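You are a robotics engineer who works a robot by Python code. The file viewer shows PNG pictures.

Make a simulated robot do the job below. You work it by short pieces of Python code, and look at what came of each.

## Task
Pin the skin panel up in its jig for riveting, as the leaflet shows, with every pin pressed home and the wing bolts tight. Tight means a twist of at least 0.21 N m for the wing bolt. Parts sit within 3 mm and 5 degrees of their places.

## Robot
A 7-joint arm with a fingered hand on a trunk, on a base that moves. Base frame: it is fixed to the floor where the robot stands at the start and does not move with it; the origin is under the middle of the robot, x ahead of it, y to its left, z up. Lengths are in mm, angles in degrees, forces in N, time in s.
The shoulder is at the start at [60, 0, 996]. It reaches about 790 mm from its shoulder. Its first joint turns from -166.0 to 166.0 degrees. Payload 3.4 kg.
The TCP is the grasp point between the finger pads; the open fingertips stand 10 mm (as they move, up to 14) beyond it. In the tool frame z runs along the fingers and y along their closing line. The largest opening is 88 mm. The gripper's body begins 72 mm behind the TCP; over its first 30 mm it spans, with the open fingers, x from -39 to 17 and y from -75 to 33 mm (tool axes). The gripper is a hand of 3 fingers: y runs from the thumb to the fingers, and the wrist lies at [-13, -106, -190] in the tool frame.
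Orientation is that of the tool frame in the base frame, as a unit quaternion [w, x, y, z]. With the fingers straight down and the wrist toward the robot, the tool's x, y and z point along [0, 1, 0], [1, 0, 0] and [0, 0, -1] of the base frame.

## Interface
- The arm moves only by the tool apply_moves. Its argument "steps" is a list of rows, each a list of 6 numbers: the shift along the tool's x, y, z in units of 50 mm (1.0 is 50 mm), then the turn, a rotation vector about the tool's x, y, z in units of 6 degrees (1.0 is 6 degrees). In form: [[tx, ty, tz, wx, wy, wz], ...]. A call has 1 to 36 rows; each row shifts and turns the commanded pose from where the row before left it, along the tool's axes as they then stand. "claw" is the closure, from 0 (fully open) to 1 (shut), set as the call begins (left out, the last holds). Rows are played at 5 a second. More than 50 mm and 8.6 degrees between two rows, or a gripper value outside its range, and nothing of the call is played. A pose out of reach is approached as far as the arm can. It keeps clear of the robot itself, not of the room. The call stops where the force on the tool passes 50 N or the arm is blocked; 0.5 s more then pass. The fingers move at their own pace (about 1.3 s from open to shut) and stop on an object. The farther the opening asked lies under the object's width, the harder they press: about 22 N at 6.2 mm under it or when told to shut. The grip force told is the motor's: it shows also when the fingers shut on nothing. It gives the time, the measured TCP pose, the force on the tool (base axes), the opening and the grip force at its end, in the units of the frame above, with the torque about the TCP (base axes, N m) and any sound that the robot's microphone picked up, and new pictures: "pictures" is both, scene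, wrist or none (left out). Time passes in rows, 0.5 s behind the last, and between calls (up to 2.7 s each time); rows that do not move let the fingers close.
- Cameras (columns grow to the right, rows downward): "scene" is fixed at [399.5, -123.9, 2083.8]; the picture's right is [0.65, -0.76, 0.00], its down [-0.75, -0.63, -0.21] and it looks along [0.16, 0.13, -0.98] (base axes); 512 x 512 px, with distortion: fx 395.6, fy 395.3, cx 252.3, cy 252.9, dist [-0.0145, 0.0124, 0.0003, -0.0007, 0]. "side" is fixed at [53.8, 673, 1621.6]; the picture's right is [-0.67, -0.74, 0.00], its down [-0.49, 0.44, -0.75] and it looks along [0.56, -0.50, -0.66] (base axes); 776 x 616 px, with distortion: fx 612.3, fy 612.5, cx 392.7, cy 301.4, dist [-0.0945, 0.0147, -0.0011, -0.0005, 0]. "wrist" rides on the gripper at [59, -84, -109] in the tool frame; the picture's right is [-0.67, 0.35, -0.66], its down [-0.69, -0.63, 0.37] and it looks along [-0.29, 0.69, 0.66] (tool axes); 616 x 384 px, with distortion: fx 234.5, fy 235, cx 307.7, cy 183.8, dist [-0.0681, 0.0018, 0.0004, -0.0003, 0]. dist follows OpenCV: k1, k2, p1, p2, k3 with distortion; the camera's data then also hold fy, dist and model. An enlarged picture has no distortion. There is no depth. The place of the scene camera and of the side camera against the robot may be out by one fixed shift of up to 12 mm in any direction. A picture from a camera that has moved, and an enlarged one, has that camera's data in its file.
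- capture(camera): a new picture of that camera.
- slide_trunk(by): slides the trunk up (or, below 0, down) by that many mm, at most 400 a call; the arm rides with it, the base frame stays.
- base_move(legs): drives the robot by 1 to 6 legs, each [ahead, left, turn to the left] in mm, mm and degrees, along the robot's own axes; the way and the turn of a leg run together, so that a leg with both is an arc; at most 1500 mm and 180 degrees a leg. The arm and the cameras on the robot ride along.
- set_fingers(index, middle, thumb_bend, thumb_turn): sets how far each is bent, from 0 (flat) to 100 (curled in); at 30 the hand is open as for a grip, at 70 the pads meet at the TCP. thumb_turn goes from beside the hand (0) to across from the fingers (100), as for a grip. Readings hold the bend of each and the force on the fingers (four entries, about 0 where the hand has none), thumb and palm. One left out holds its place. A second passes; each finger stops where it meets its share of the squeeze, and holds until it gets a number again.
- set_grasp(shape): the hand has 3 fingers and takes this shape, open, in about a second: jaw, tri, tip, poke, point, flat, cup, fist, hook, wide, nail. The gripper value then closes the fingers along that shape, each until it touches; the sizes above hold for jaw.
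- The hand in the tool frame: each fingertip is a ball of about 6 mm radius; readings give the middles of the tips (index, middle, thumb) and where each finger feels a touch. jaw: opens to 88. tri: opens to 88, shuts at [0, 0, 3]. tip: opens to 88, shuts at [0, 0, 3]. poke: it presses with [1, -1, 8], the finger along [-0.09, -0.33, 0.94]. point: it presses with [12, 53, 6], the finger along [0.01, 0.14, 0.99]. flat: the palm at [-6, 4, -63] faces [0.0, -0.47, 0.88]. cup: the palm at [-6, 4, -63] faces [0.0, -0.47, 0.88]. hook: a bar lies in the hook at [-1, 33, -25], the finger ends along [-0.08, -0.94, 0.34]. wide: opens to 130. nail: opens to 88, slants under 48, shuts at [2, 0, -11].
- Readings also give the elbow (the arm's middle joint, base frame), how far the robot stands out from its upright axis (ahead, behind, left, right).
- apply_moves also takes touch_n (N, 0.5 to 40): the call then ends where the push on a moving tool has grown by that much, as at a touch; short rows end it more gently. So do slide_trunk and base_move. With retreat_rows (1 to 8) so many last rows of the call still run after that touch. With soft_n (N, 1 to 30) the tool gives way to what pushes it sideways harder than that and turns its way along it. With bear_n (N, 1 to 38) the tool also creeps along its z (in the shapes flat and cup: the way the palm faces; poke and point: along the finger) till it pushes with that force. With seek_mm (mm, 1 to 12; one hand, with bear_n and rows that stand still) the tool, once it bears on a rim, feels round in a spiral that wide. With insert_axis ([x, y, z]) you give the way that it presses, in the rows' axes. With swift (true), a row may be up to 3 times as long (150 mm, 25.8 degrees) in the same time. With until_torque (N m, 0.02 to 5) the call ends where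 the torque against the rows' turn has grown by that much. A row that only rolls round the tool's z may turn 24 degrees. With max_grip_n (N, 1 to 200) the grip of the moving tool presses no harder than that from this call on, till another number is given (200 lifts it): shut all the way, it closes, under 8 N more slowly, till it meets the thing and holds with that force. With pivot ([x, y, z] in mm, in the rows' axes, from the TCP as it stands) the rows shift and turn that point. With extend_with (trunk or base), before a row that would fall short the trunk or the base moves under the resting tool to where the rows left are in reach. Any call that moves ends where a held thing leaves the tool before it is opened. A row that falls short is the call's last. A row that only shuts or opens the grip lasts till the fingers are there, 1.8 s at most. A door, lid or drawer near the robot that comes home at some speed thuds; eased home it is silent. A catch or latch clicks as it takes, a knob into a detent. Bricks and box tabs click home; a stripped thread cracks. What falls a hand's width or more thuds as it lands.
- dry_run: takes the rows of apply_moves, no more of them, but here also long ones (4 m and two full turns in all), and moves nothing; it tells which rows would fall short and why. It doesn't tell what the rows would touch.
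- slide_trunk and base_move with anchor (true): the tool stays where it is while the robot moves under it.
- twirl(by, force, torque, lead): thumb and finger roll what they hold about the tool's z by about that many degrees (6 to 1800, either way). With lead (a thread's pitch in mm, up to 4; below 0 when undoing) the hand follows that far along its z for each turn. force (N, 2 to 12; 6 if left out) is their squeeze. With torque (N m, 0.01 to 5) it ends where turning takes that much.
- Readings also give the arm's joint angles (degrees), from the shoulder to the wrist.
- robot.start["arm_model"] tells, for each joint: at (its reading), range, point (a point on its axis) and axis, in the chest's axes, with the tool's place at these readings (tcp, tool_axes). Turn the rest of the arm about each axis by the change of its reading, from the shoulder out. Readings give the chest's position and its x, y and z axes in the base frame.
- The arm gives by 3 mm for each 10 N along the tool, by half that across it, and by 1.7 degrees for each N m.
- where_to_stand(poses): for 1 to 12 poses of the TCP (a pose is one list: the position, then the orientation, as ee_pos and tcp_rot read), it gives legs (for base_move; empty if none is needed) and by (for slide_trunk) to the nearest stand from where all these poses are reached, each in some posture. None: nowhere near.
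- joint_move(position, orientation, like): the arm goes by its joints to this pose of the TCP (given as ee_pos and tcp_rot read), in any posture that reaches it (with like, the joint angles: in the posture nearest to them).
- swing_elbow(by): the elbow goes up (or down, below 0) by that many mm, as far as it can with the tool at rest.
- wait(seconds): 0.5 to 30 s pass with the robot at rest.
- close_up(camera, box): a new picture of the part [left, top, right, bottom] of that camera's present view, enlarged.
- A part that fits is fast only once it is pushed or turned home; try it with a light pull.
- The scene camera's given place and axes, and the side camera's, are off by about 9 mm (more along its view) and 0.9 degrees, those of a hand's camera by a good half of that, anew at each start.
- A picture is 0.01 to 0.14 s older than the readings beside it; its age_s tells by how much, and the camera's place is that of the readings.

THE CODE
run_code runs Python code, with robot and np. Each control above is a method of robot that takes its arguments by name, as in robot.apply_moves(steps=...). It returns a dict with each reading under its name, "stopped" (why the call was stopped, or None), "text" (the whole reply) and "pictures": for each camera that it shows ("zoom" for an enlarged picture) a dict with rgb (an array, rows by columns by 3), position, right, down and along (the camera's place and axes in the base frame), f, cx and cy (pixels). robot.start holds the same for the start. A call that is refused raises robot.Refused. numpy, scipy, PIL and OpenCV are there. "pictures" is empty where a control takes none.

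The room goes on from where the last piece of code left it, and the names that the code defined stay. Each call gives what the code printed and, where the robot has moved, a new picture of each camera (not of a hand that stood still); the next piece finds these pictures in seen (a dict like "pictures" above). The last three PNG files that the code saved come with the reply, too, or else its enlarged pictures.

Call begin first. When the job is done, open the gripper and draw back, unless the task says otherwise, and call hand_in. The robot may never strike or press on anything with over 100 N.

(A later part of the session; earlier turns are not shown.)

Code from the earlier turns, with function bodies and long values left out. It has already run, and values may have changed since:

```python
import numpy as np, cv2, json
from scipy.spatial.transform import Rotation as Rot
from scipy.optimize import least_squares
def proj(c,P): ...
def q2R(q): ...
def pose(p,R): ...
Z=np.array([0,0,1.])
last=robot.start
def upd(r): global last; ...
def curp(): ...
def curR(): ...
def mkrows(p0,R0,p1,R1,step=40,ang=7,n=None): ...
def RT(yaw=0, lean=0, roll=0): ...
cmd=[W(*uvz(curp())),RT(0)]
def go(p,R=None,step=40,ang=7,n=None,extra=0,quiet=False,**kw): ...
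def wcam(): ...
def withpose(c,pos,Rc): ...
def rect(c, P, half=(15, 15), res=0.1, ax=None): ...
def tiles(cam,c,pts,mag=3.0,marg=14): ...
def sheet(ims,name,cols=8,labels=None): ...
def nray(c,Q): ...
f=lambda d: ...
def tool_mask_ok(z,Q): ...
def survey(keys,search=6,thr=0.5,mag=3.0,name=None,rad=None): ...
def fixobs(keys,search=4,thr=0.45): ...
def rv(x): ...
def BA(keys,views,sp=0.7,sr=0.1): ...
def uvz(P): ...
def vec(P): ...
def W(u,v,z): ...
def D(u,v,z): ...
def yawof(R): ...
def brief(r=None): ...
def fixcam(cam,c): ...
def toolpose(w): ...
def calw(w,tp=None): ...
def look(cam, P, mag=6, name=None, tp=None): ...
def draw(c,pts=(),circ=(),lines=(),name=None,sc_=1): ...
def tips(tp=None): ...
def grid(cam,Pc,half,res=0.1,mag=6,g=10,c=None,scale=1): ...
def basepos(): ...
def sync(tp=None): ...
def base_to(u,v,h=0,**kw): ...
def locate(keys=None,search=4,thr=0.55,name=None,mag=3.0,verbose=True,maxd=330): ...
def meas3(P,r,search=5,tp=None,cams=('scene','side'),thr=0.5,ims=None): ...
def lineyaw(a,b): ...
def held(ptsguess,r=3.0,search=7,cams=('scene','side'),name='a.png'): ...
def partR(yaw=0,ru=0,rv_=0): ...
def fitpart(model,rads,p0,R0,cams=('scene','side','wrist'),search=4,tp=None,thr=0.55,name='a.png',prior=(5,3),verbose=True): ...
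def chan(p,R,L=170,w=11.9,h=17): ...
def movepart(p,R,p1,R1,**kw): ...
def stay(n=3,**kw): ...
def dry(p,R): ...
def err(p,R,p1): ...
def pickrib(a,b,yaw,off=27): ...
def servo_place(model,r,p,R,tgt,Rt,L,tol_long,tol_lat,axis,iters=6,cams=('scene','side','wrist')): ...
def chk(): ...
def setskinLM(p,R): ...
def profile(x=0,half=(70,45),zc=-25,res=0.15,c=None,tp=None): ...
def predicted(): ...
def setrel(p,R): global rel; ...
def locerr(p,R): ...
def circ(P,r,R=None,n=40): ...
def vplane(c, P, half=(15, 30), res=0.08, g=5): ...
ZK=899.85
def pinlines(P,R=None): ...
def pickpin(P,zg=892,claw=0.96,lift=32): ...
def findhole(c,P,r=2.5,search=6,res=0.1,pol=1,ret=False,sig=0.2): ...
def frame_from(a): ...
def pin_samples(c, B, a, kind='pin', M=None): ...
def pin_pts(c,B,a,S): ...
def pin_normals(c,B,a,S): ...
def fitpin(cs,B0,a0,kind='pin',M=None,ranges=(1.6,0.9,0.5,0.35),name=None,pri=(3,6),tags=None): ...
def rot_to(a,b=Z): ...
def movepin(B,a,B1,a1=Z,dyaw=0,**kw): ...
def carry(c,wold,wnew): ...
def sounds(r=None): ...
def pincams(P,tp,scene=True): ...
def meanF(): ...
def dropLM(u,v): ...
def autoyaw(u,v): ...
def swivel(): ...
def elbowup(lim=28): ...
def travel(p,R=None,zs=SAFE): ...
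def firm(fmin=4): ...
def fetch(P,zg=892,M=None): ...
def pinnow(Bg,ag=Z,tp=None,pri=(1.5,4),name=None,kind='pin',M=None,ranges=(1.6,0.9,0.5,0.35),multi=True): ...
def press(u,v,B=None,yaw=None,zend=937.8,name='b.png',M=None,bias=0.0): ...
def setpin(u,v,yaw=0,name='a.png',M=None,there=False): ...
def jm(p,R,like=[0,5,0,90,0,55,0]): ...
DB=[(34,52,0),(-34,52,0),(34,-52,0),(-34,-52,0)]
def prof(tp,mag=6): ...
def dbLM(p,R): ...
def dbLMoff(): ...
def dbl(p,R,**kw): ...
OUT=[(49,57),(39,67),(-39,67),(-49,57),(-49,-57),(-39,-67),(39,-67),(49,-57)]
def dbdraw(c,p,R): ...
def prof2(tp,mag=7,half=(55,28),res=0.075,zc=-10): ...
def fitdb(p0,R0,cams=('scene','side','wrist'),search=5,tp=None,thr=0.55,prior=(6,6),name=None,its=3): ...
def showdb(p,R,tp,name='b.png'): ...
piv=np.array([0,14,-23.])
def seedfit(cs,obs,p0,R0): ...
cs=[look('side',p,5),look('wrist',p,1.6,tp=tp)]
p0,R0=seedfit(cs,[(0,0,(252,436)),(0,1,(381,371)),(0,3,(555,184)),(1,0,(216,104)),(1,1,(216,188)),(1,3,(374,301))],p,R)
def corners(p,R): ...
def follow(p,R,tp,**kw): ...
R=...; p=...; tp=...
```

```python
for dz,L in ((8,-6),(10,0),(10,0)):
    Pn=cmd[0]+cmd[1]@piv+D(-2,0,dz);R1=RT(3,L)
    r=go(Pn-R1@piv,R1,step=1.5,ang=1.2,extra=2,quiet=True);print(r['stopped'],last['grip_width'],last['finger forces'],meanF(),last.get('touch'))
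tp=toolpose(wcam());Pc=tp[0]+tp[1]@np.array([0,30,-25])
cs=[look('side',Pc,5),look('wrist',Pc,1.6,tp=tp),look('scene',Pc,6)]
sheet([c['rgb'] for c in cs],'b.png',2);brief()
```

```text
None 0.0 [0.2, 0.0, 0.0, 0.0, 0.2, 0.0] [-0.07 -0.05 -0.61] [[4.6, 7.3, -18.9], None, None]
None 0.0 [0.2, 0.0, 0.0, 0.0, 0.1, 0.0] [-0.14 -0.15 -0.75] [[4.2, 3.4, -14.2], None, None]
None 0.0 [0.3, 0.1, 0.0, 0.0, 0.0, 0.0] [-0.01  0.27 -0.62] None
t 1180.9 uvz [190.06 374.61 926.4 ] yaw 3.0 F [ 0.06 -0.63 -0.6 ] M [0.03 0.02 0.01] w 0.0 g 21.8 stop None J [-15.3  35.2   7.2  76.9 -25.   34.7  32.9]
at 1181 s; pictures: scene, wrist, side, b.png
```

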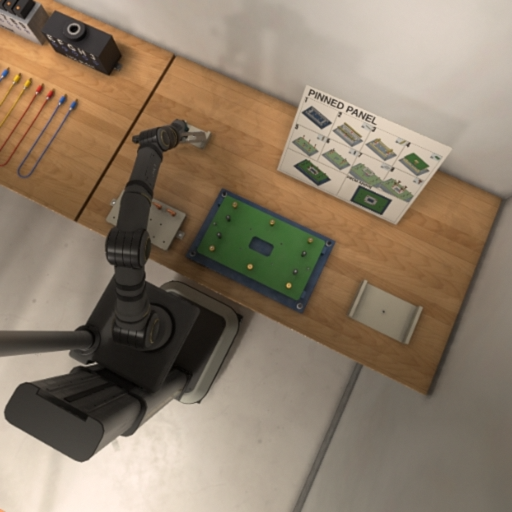

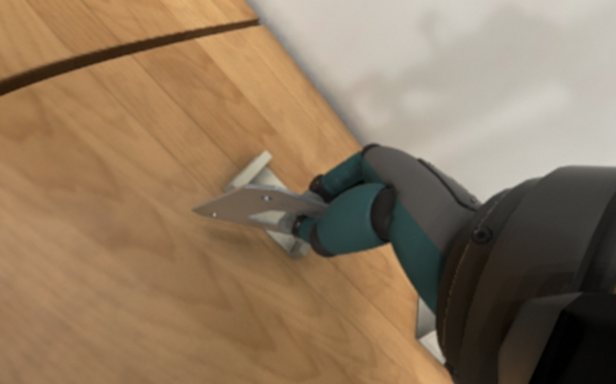

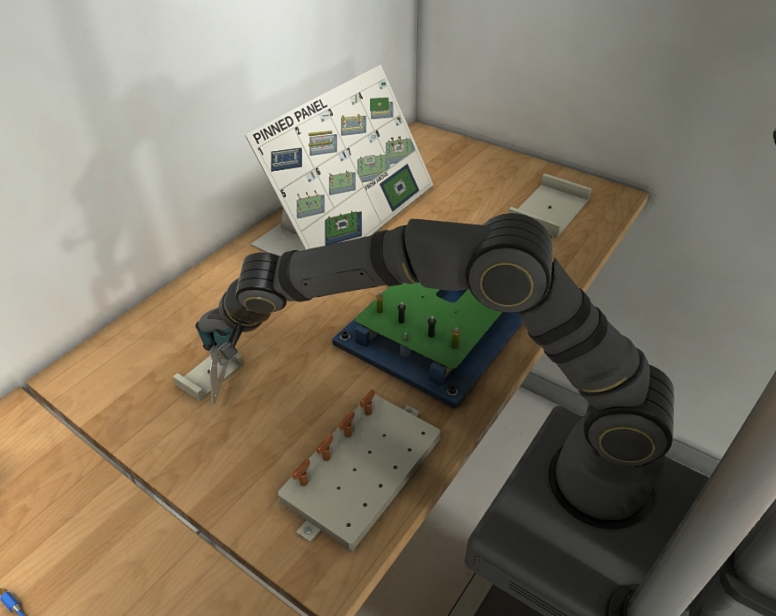

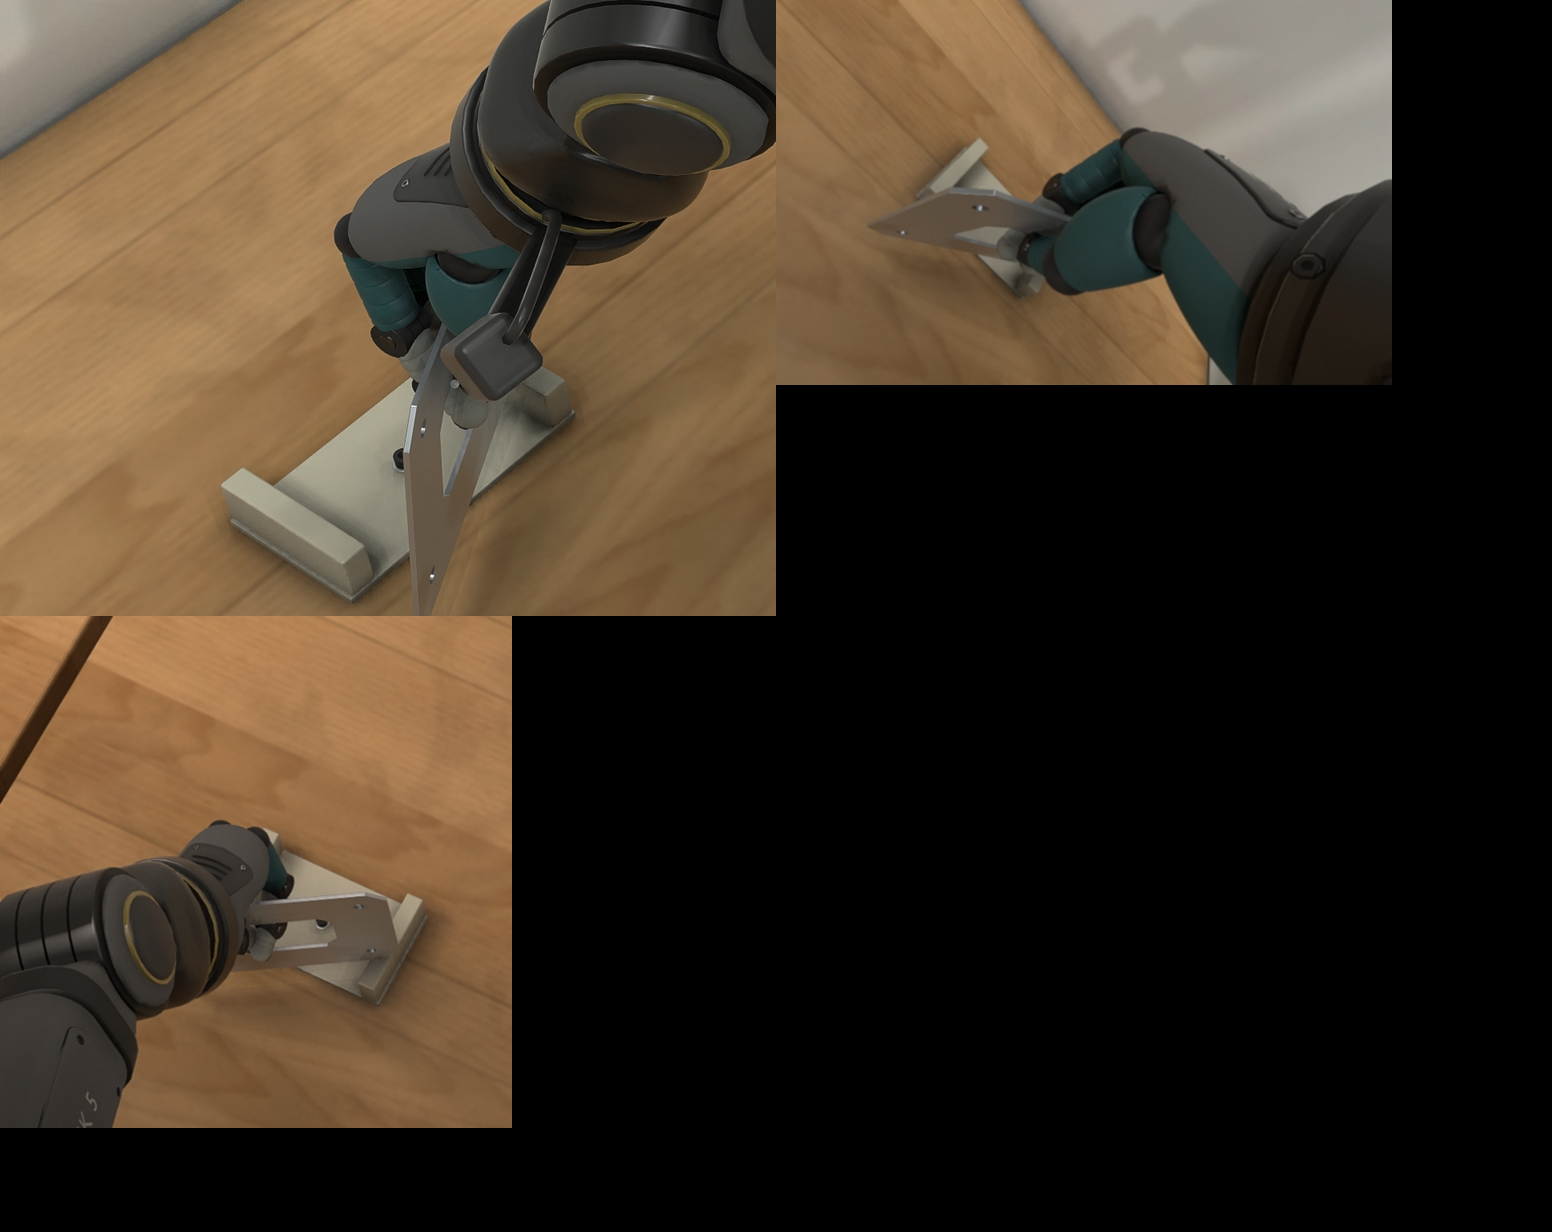

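```python
def seedfit(cs,obs,p0,R0,z=0):
    def res(x):
        R=rv(x[3:]/100)@R0;p=p0+x[:3]
        return np.concatenate([proj(cs[ci],np.array([p+R@(np.array(DB[k],float)+[0,0,z])]))[0]-np.array(px) for ci,k,px in obs])
    s=least_squares(res,np.zeros(6));print('seed res',np.abs(s.fun).max())
    return p0+s.x[:3],rv(s.x[3:]/100)@R0
R0=rv(Z*np.radians(30))@partR(0,0,88)
p,R=seedfit(cs,[(0,0,(432,577)),(0,1,(423,430)),(1,0,(126,232)),(1,1,(204,208)),(2,3,(358,290)),(2,2,(372,335))],tp[0]+D(0,0,-10),R0,z=-1.5)
print(uvz(p),'axes',vec(R[:,0]),vec(R[:,1]),vec(R[:,2]))
print(np.round(corners(p,R),1))
print('in tool',tp[1].T@(p-tp[0]));print(tp[1].T@R)
sheet([dbdraw(c,p,R) for c in cs],'b.png',2)
```

```text
seed res 0.9421084946075098
[204.65 368.12 918.28] axes [ 0.11  0.1  -0.99] [-0.53  0.85  0.02] [0.84 0.52 0.15]
[[178.3 420.  870.7]
 [171.8 427.5 880.8]
 [162.9 420.1 957.9]
 [167.1 410.7 967.6]
 [227.7 314.1 965.3]
 [234.1 306.6 955.2]
 [243.  314.  878.1]
 [238.8 323.5 868.4]]
in tool [-7.05 14.16  8.36]
[[ 0.09  0.87  0.48]
 [ 0.12 -0.49  0.87]
 [ 0.99 -0.02 -0.15]]
at 1181 s; pictures: b.png
```

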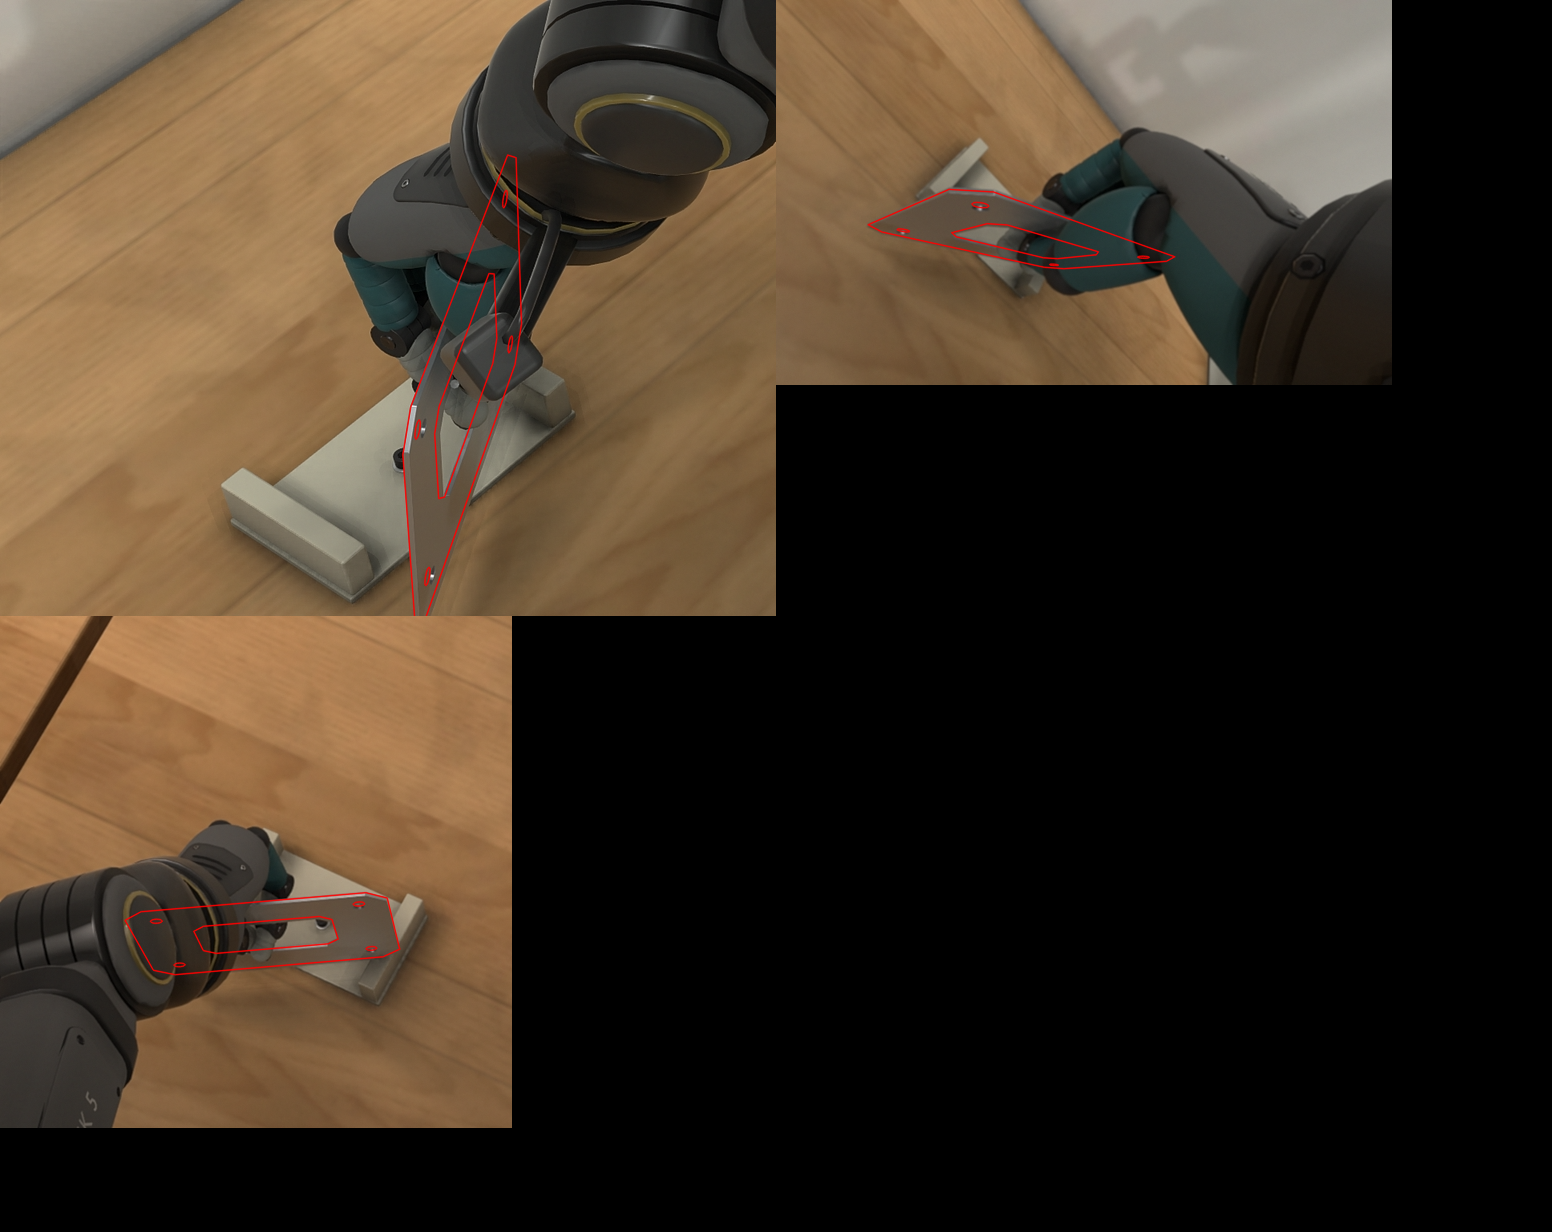

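```python
r=go(cmd[0]+D(-3,0,25),step=2,extra=3,quiet=True);print(r['stopped'],last['grip_width'],last['finger forces'],meanF(),last.get('touch'))
upd(robot.wait(seconds=3))
tp=toolpose(wcam());Pc=tp[0]+tp[1]@np.array([0,10,5])
cs=[look('side',Pc,4.5),look('wrist',Pc,1.6,tp=tp),look('scene',Pc,6)]
sheet([c['rgb'] for c in cs],'b.png',2);brief();print(last['fingertips'],last.get('touch'))
```

```text
None 0.0 [0.3, 0.1, 0.1, 0.0, 0.0, 0.1] [ 0.04  0.17 -0.62] [[4.7, 4.5, -14.6], None, None]
t 1187.2 uvz [188.32 374.2  951.5 ] yaw 3.0 F [ 0.32 -0.38 -1.5 ] M [ 0.01 -0.02 -0.02] w 0.0 g 9.8 stop None J [-14.9  33.2   8.1  75.4 -23.9  38.   31.3]
[[4.4, 0.5, 2.3], [-10.3, 3.2, 3.4], [-1.9, 2.4, -0.5]] [[4.0, 4.4, -13.5], None, None]
at 1187 s; pictures: scene, wrist, side, b.png
```

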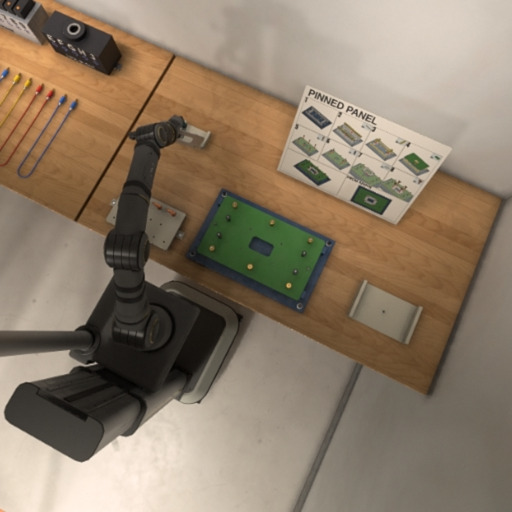

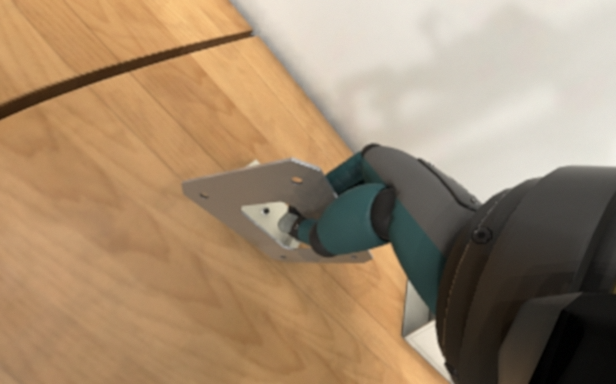

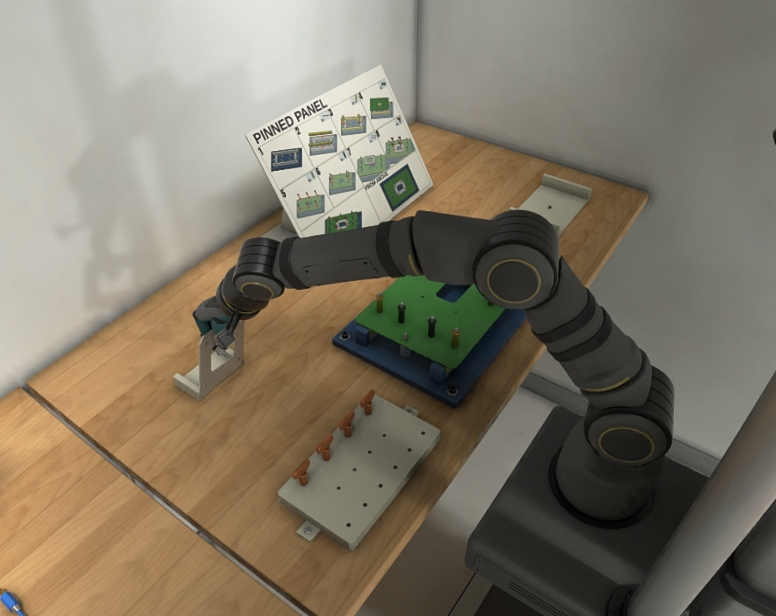

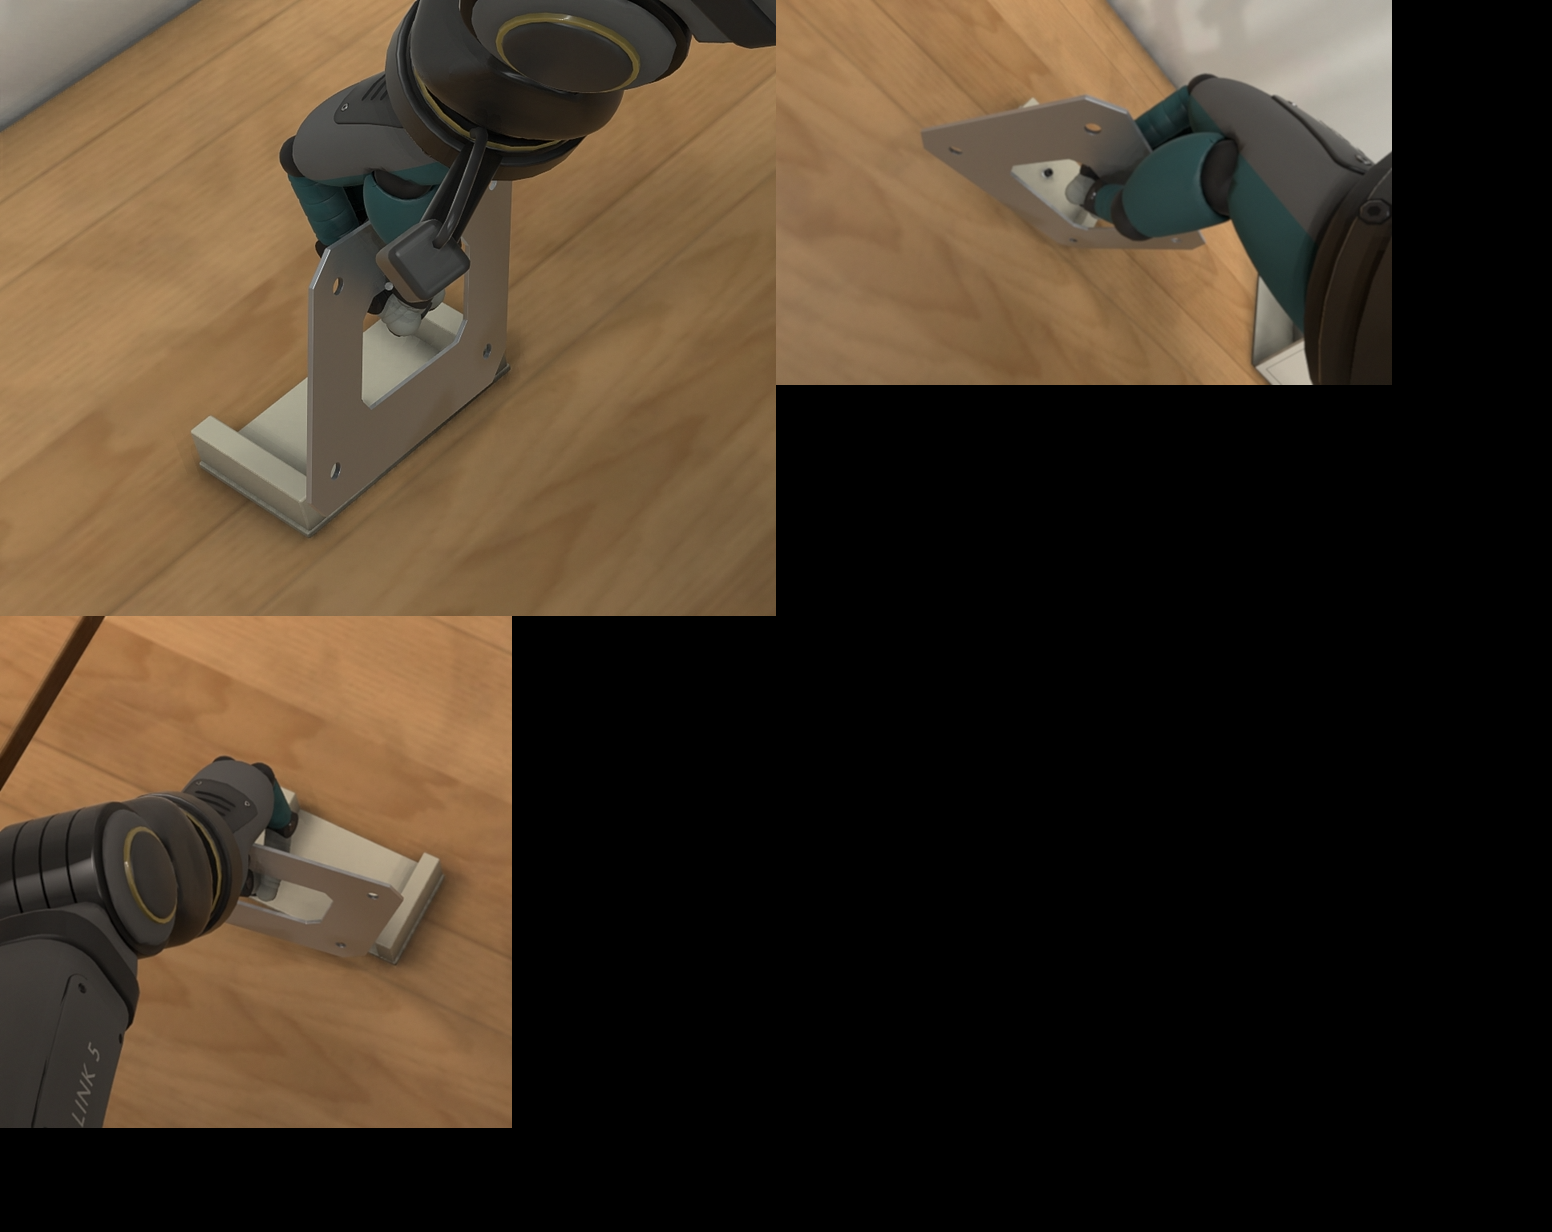

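```python
R0=rv(Z*np.radians(5))@partR(0,0,88)
p,R=seedfit(cs,[(0,0,(335,471)),(0,1,(338,286)),(0,3,(492,185)),(0,2,(487,351)),(1,0,(180,150)),(1,1,(317,128)),(1,2,(298,240)),(1,3,(401,240)),(2,3,(374,279)),(2,2,(341,329))],tp[0]+D(0,0,-10),R0,z=-1.5)
print(uvz(p),'axes',vec(R[:,0]),vec(R[:,1]),vec(R[:,2]))
print(np.round(corners(p,R),1))
HP=tp[1].T@(p-tp[0]);HR=tp[1].T@R;print('in tool',HP);print(HR)
def smooth(p1,R1=None,n=24,**kw):
    # eased move: rows follow a cosine profile
    R1=cmd[1] if R1 is None else R1
    p0,R0=cmd[0].copy(),cmd[1].copy();w=Rot.from_matrix(R1@R0.T).as_rotvec()
    rows=[];pp,RR=p0,R0
    for i in range(1,n+1):
        s=0.5-0.5*np.cos(np.pi*i/n);pn=p0+s*(np.array(p1)-p0);Rn=rv(w*s)@R0
        rows+=mkrows(pp,RR,pn,Rn,50,8,1);pp,RR=pn,Rn
    r=upd(robot.apply_moves(steps=rows+[[0.]*6]*2,**kw));cmd[0]=np.array(p1,float);cmd[1]=R1
    if r['stopped']: cmd[0]=curp();cmd[1]=curR()
    brief();return r
smooth(W(180,370,1025),n=14)
print(last.get('touch'),last['finger forces'])
smooth(W(60,200,1025),RT(0),n=28)
print(last.get('touch'),last['finger forces'])
```

```text
seed res 3.179338069225196
[194.75 372.2  938.08] axes [-0.12  0.37 -0.92] [-0.29  0.87  0.39] [0.95 0.32 0.01]
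[[ 170.4  439.5  914.9]
 [ 168.7  444.5  928. ]
 [ 177.7  415.8  999.9]
 [ 181.8  403.4 1005.3]
 [ 215.3  303.7  961.2]
 [ 217.   298.6  948.2]
 [ 208.   327.3  876.2]
 [ 203.9  339.8  870.8]]
in tool [-2.94  6.2  13.05]
[[ 0.38  0.89  0.27]
 [-0.1  -0.25  0.96]
 [ 0.92 -0.39 -0.01]]
t 1190.6 uvz [ 180.43  369.47 1024.4 ] yaw 3.0 F [ 0.8   0.33 -0.7 ] M [0.03 0.04 0.02] w 0.0 g 10.1 stop None J [-13.3  28.9  10.2  68.3 -20.4  48.9  26. ]
[[3.7, 4.3, -14.4], None, None] [0.3, 0.1, 0.0, 0.0, 0.0, 0.0]
t 1197.4 uvz [  60.83  200.44 1024.4 ] yaw 0.2 F [ 0.2  -0.46 -0.6 ] M [ 0.02 -0.    0.02] w 0.0 g 9.9 stop None J [  4.7  -4.8   3.6 111.3   2.2  36.8  -2.8]
None [0.3, 0.0, 0.0, 0.0, 0.1, 0.0]
at 1197 s; pictures: scene, wrist, side
```

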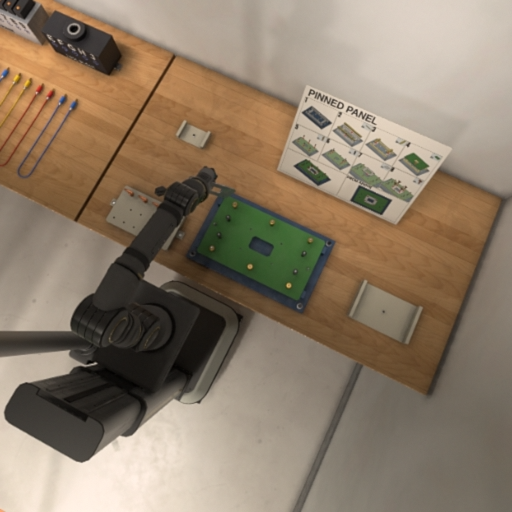

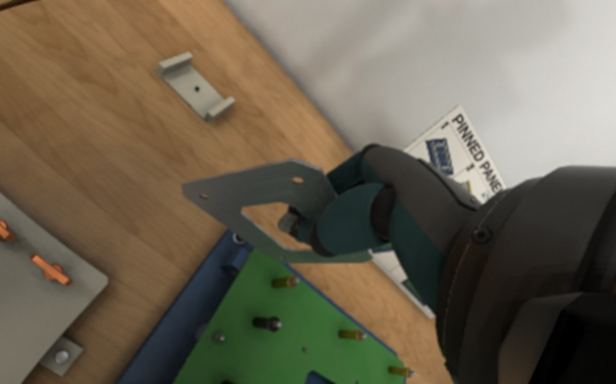

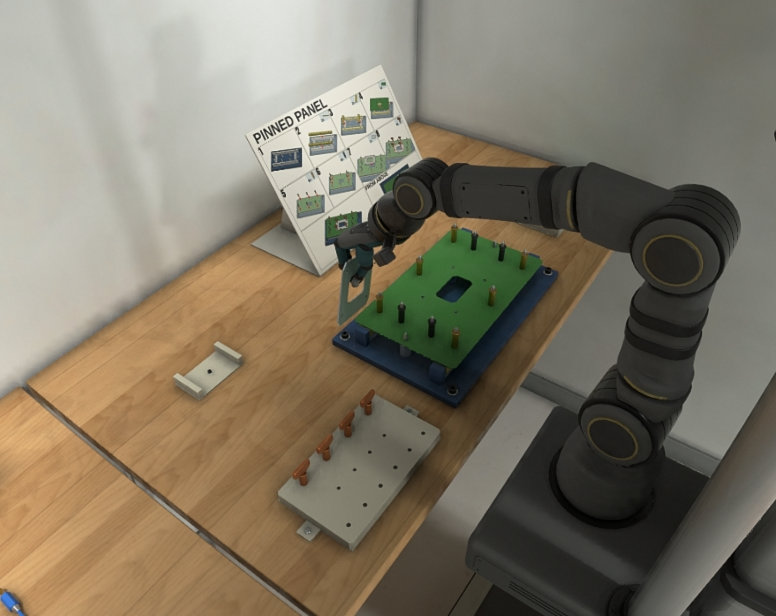

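```python
smooth(W(60,200,1050),n=8)
tp=toolpose(wcam());p=tp[0]+tp[1]@HP;R=tp[1]@HR
p,R,tp=fitdb(p,R,search=3,thr=0.4,prior=(2,2),name='a.png')
cs=[look('side',p,4.5),look('wrist',p,1.6,tp=tp),look('scene',p,6)]
sheet([dbdraw(c,p,R) for c in cs],'b.png',2)
print('axes',vec(R[:,0]),vec(R[:,1]),vec(R[:,2]));print(np.round(corners(p,R),1))
```

```text
t 1199.4 uvz [  61.06  197.92 1050.  ] yaw 0.2 F [-0.22  0.36  0.  ] M [-0.01  0.02 -0.04] w 0.0 g 9.5 stop None J [  4.7  -5.5   3.5 107.2   2.1  41.5  -2.7]
plate n 2 uvz [  65.98  195.46 1036.72] yaw,ru,rv [ 23.43 -16.51  90.18] maxres 0.02 | tool: outer [-21.87   9.9  -31.67] inner [-11.22   6.78  -5.97]
axes [-0.12  0.38 -0.92] [-0.26  0.88  0.4 ] [ 0.96  0.28 -0.  ]
[[  43.6  263.7 1014.5]
 [  42.2  268.7 1027.6]
 [  51.2  239.  1099.2]
 [  55.   226.4 1104.4]
 [  84.5  126.1 1059. ]
 [  86.   121.1 1045.8]
 [  76.9  150.8  974.3]
 [  73.2  163.4  969.1]]
at 1199 s; pictures: scene, wrist, side, a.png, b.png
```

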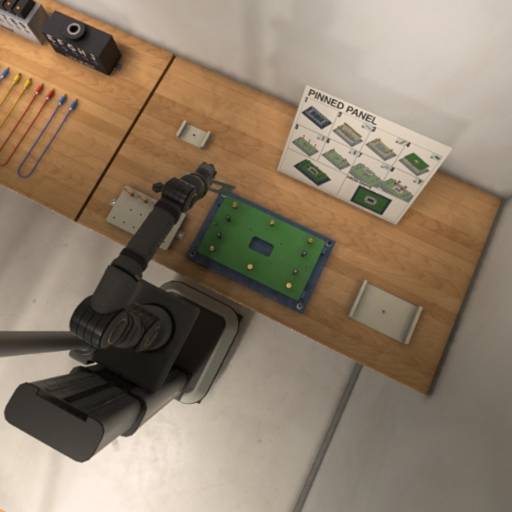

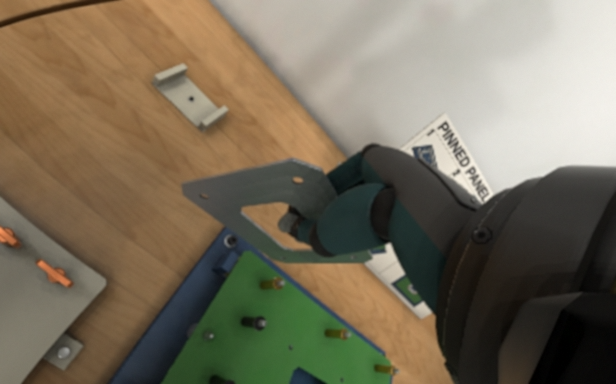

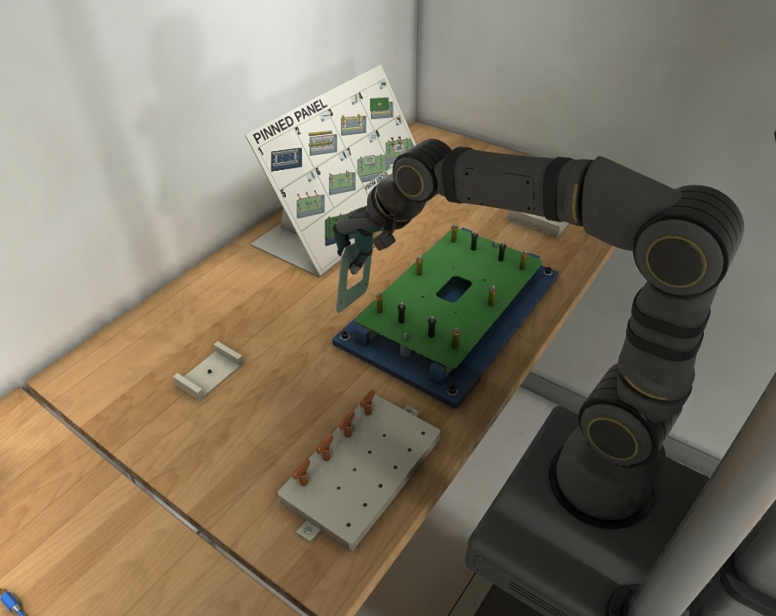

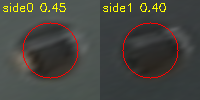

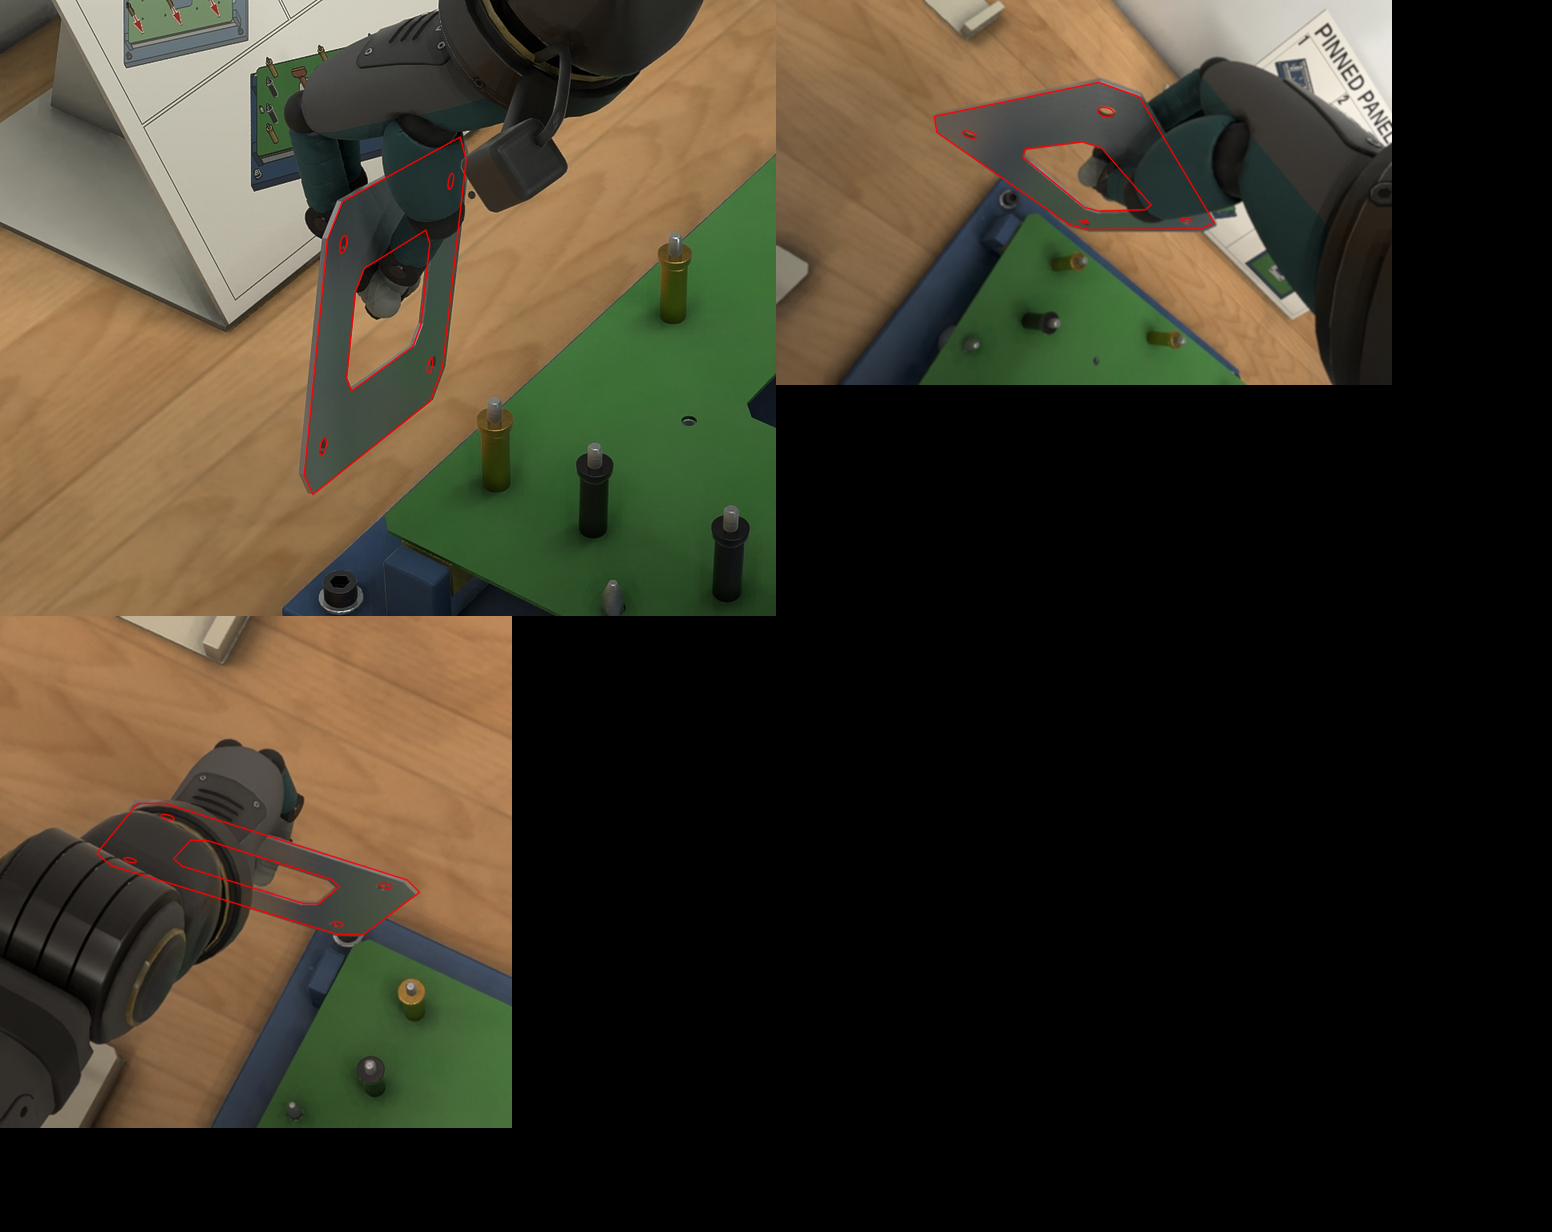

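```python
HP=tp[1].T@(p-tp[0]);HR=tp[1].T@R
RH=RT(-15)
smooth(W(44,-8,1050),RH,n=28)
smooth(W(44,-8,987),RH,n=22)
tp=locate();sync(tp)
p=tp[0]+tp[1]@HP;R=tp[1]@HR
p,R,tp=fitdb(p,R,tp=tp,search=3,thr=0.4,prior=(2,2))
def show3(p,R,tp,name='b.png'):
    cs=[look('side',p,4.5),look('wrist',p,1.6,tp=tp),look('scene',p,6)]
    sheet([dbdraw(c,p,R) for c in cs],name,2);return cs
cs=show3(p,R,tp)
print('axes',vec(R[:,0]),vec(R[:,1]),vec(R[:,2]));print(np.round(corners(p,R),1))
```

```text
t 1205.5 uvz [  43.93   -8.02 1049.9 ] yaw -15.0 F [-0.46 -0.2  -1.7 ] M [-0.01  0.    0.01] w 0.0 g 9.8 stop None J [ 17.7   2.4 -13.9  98.7  15.2  44.2 -24.3]
t 1210.4 uvz [ 44.7   -9.13 986.2 ] yaw -15.0 F [-0.26 -0.25 -0.6 ] M [ 0.01 -0.    0.04] w 0.0 g 10.0 stop None J [ 18.3   4.9 -13.5 107.6  20.3  33.5 -30.3]
locate n 4 uvz [ 44.1   -8.51 986.95] yaw -15.01 corr [-0.82  0.34 -0.26] [ 0.12  0.03 -0.69] maxres 0.3
plate n 3 uvz [ 47.89 -13.93 974.24] yaw,ru,rv [23.34 -0.26 89.6 ] maxres 0.01 | tool: outer [-23.3    8.85 -32.29] inner [-12.57   6.15  -6.58]
axes [ 0.    0.4  -0.92] [-0.01  0.92  0.4 ] [1.   0.   0.01]
[[  45.7   57.8  951.8]
 [  45.6   63.   965. ]
 [  45.2   32.1 1036.6]
 [  45.3   19.  1041.8]
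 [  46.1  -85.7  996.6]
 [  46.2  -90.9  983.5]
 [  46.5  -60.   911.9]
 [  46.5  -46.9  906.7]]
at 1210 s; pictures: scene, wrist, side, b.png
```

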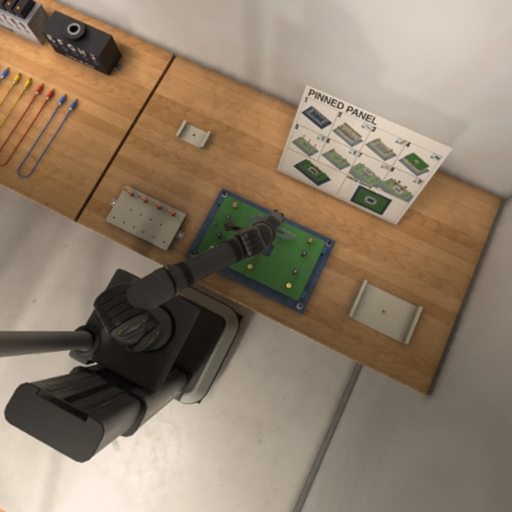

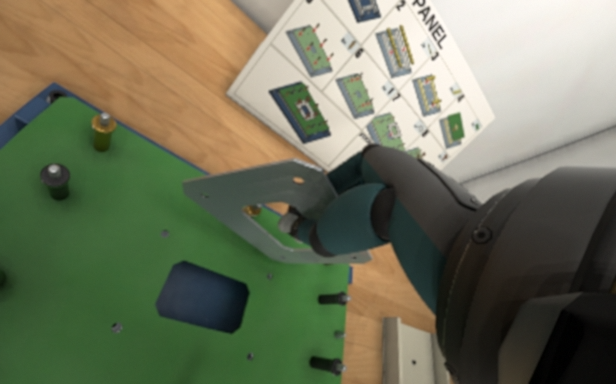

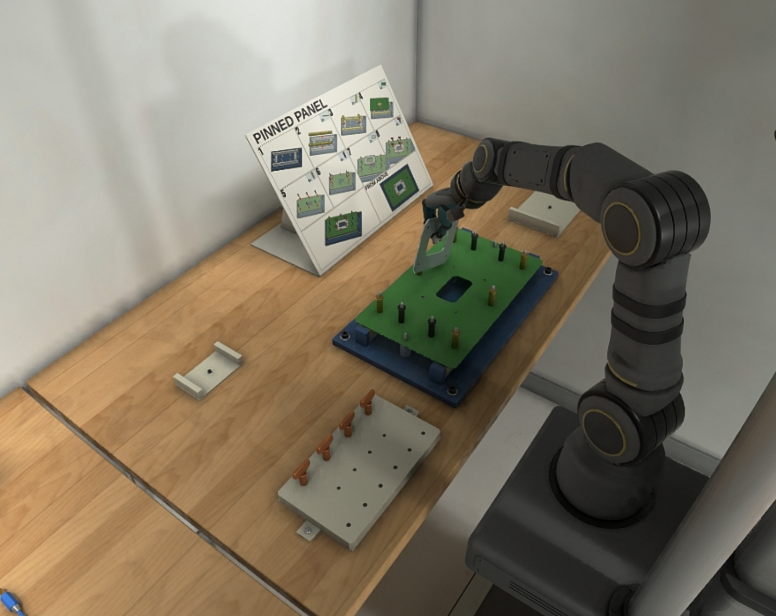

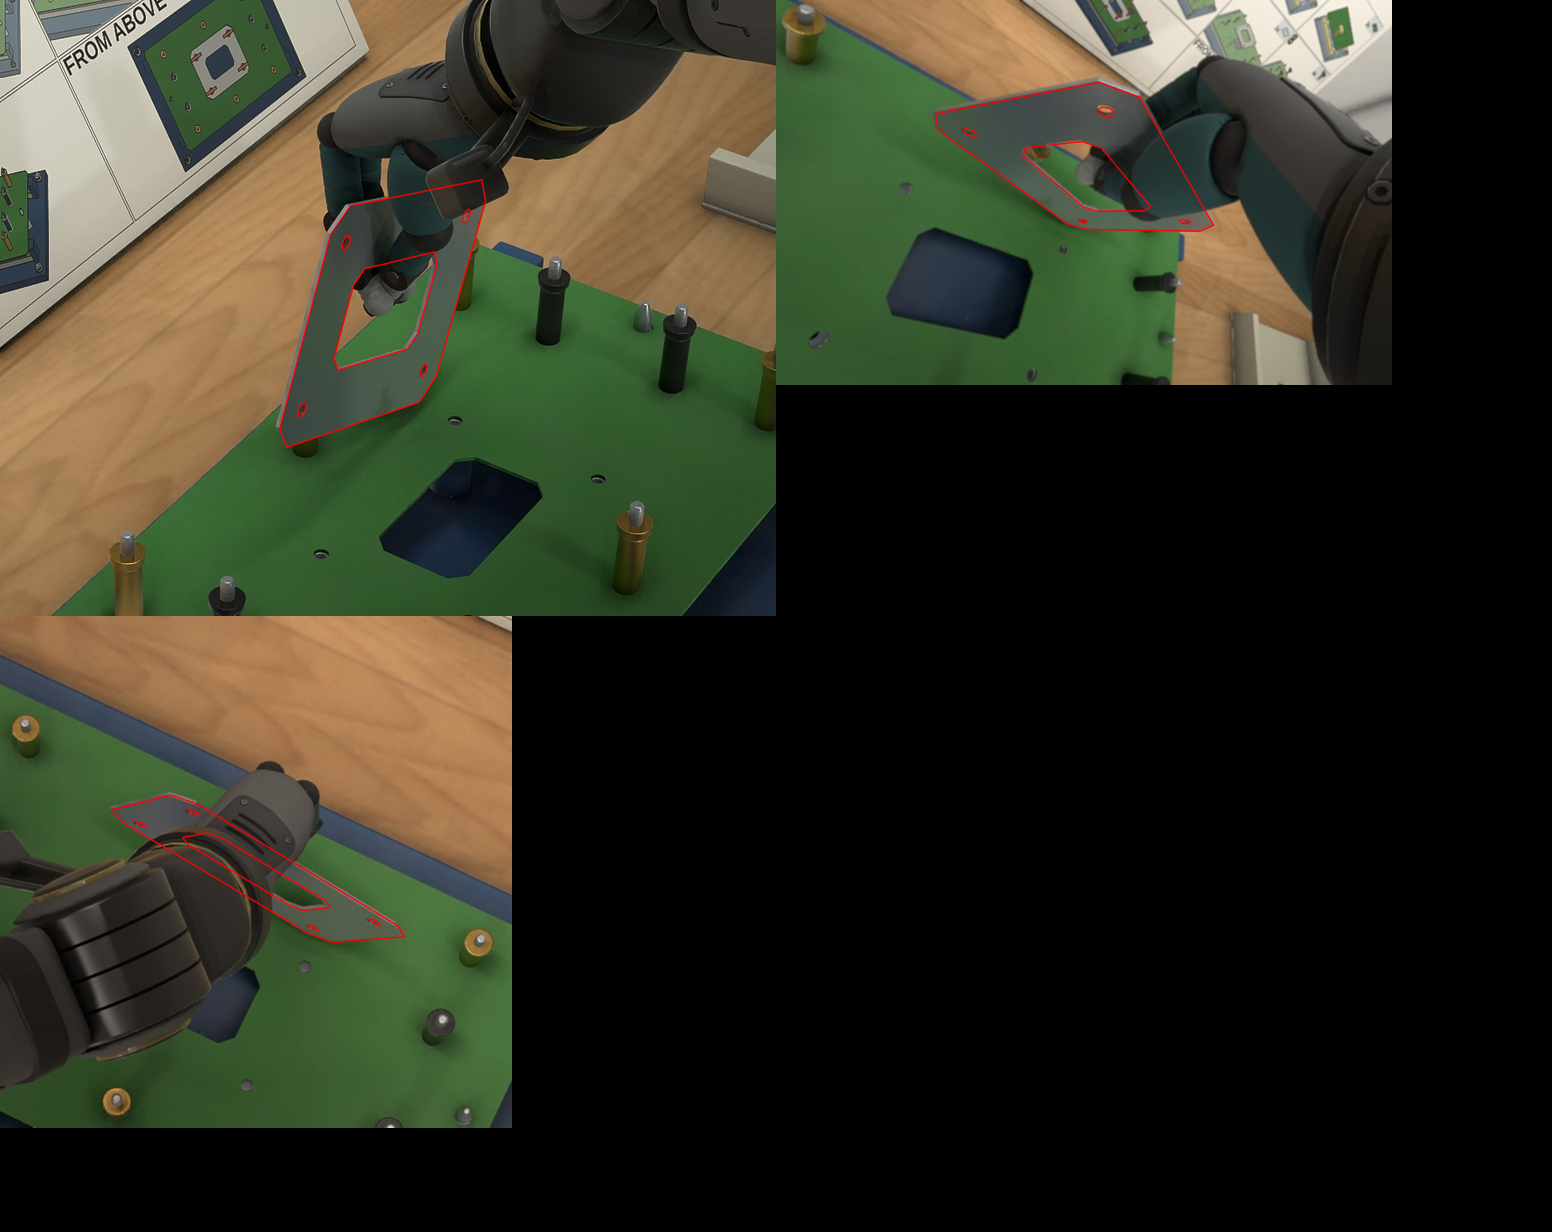

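```python
smooth(W(51,-8.5,985),n=6)
for t in [(51,-8.5,979.5),(46,2,967),(34,12,953)]:
    r=go(W(*t),step=1.5,touch_n=2.5,extra=1,quiet=True);print(t,r['stopped'],meanF(),last['finger forces'],last.get('touch'))
    if r['stopped']: break
tp=locate(verbose=False)
R0=partR(0,0,75);p0=W(53.5,5,ZK+1)-R0@np.array([49,0,0])
p,R,tp=fitdb(p0,R0,tp=tp,search=7,thr=0.45,prior=(6,6))
cs=show3(p,R,tp)
```

```text
t 1212.1 uvz [ 50.32  -8.8  984.8 ] yaw -15.0 F [-0.19 -0.37 -1.  ] M [ 0.01 -0.    0.01] w 0.0 g 9.8 stop None J [ 18.1   6.3 -13.3 106.3  20.5  33.4 -29.9]
(51, -8.5, 979.5) None [0.53 0.08 0.  ] [0.3, 0.0, 0.0, 0.1, 0.0, 0.1] None
(46, 2, 967) None [ 0.34  0.13 -1.4 ] [0.5, 0.1, 0.0, 0.1, 0.0, 0.0] [[2.8, 2.8, -12.6], None, None]
(34, 12, 953) None [-0.49  0.53 -0.2 ] [7.8, 1.1, 0.0, 0.0, 2.6, 0.0] [[4.0, 4.4, -14.9], [-14.0, 13.3, -14.9], [1.9, 3.4, -18.0]]
plate n 0 uvz [ 40.82   5.   948.18] yaw,ru,rv [ 0.  0. 75.] maxres -1.00 | tool: outer [ -8.05  -5.64 -41.94] inner [ -6.21   1.38 -14.9 ]
at 1220 s; pictures: scene, wrist, side, b.png
```

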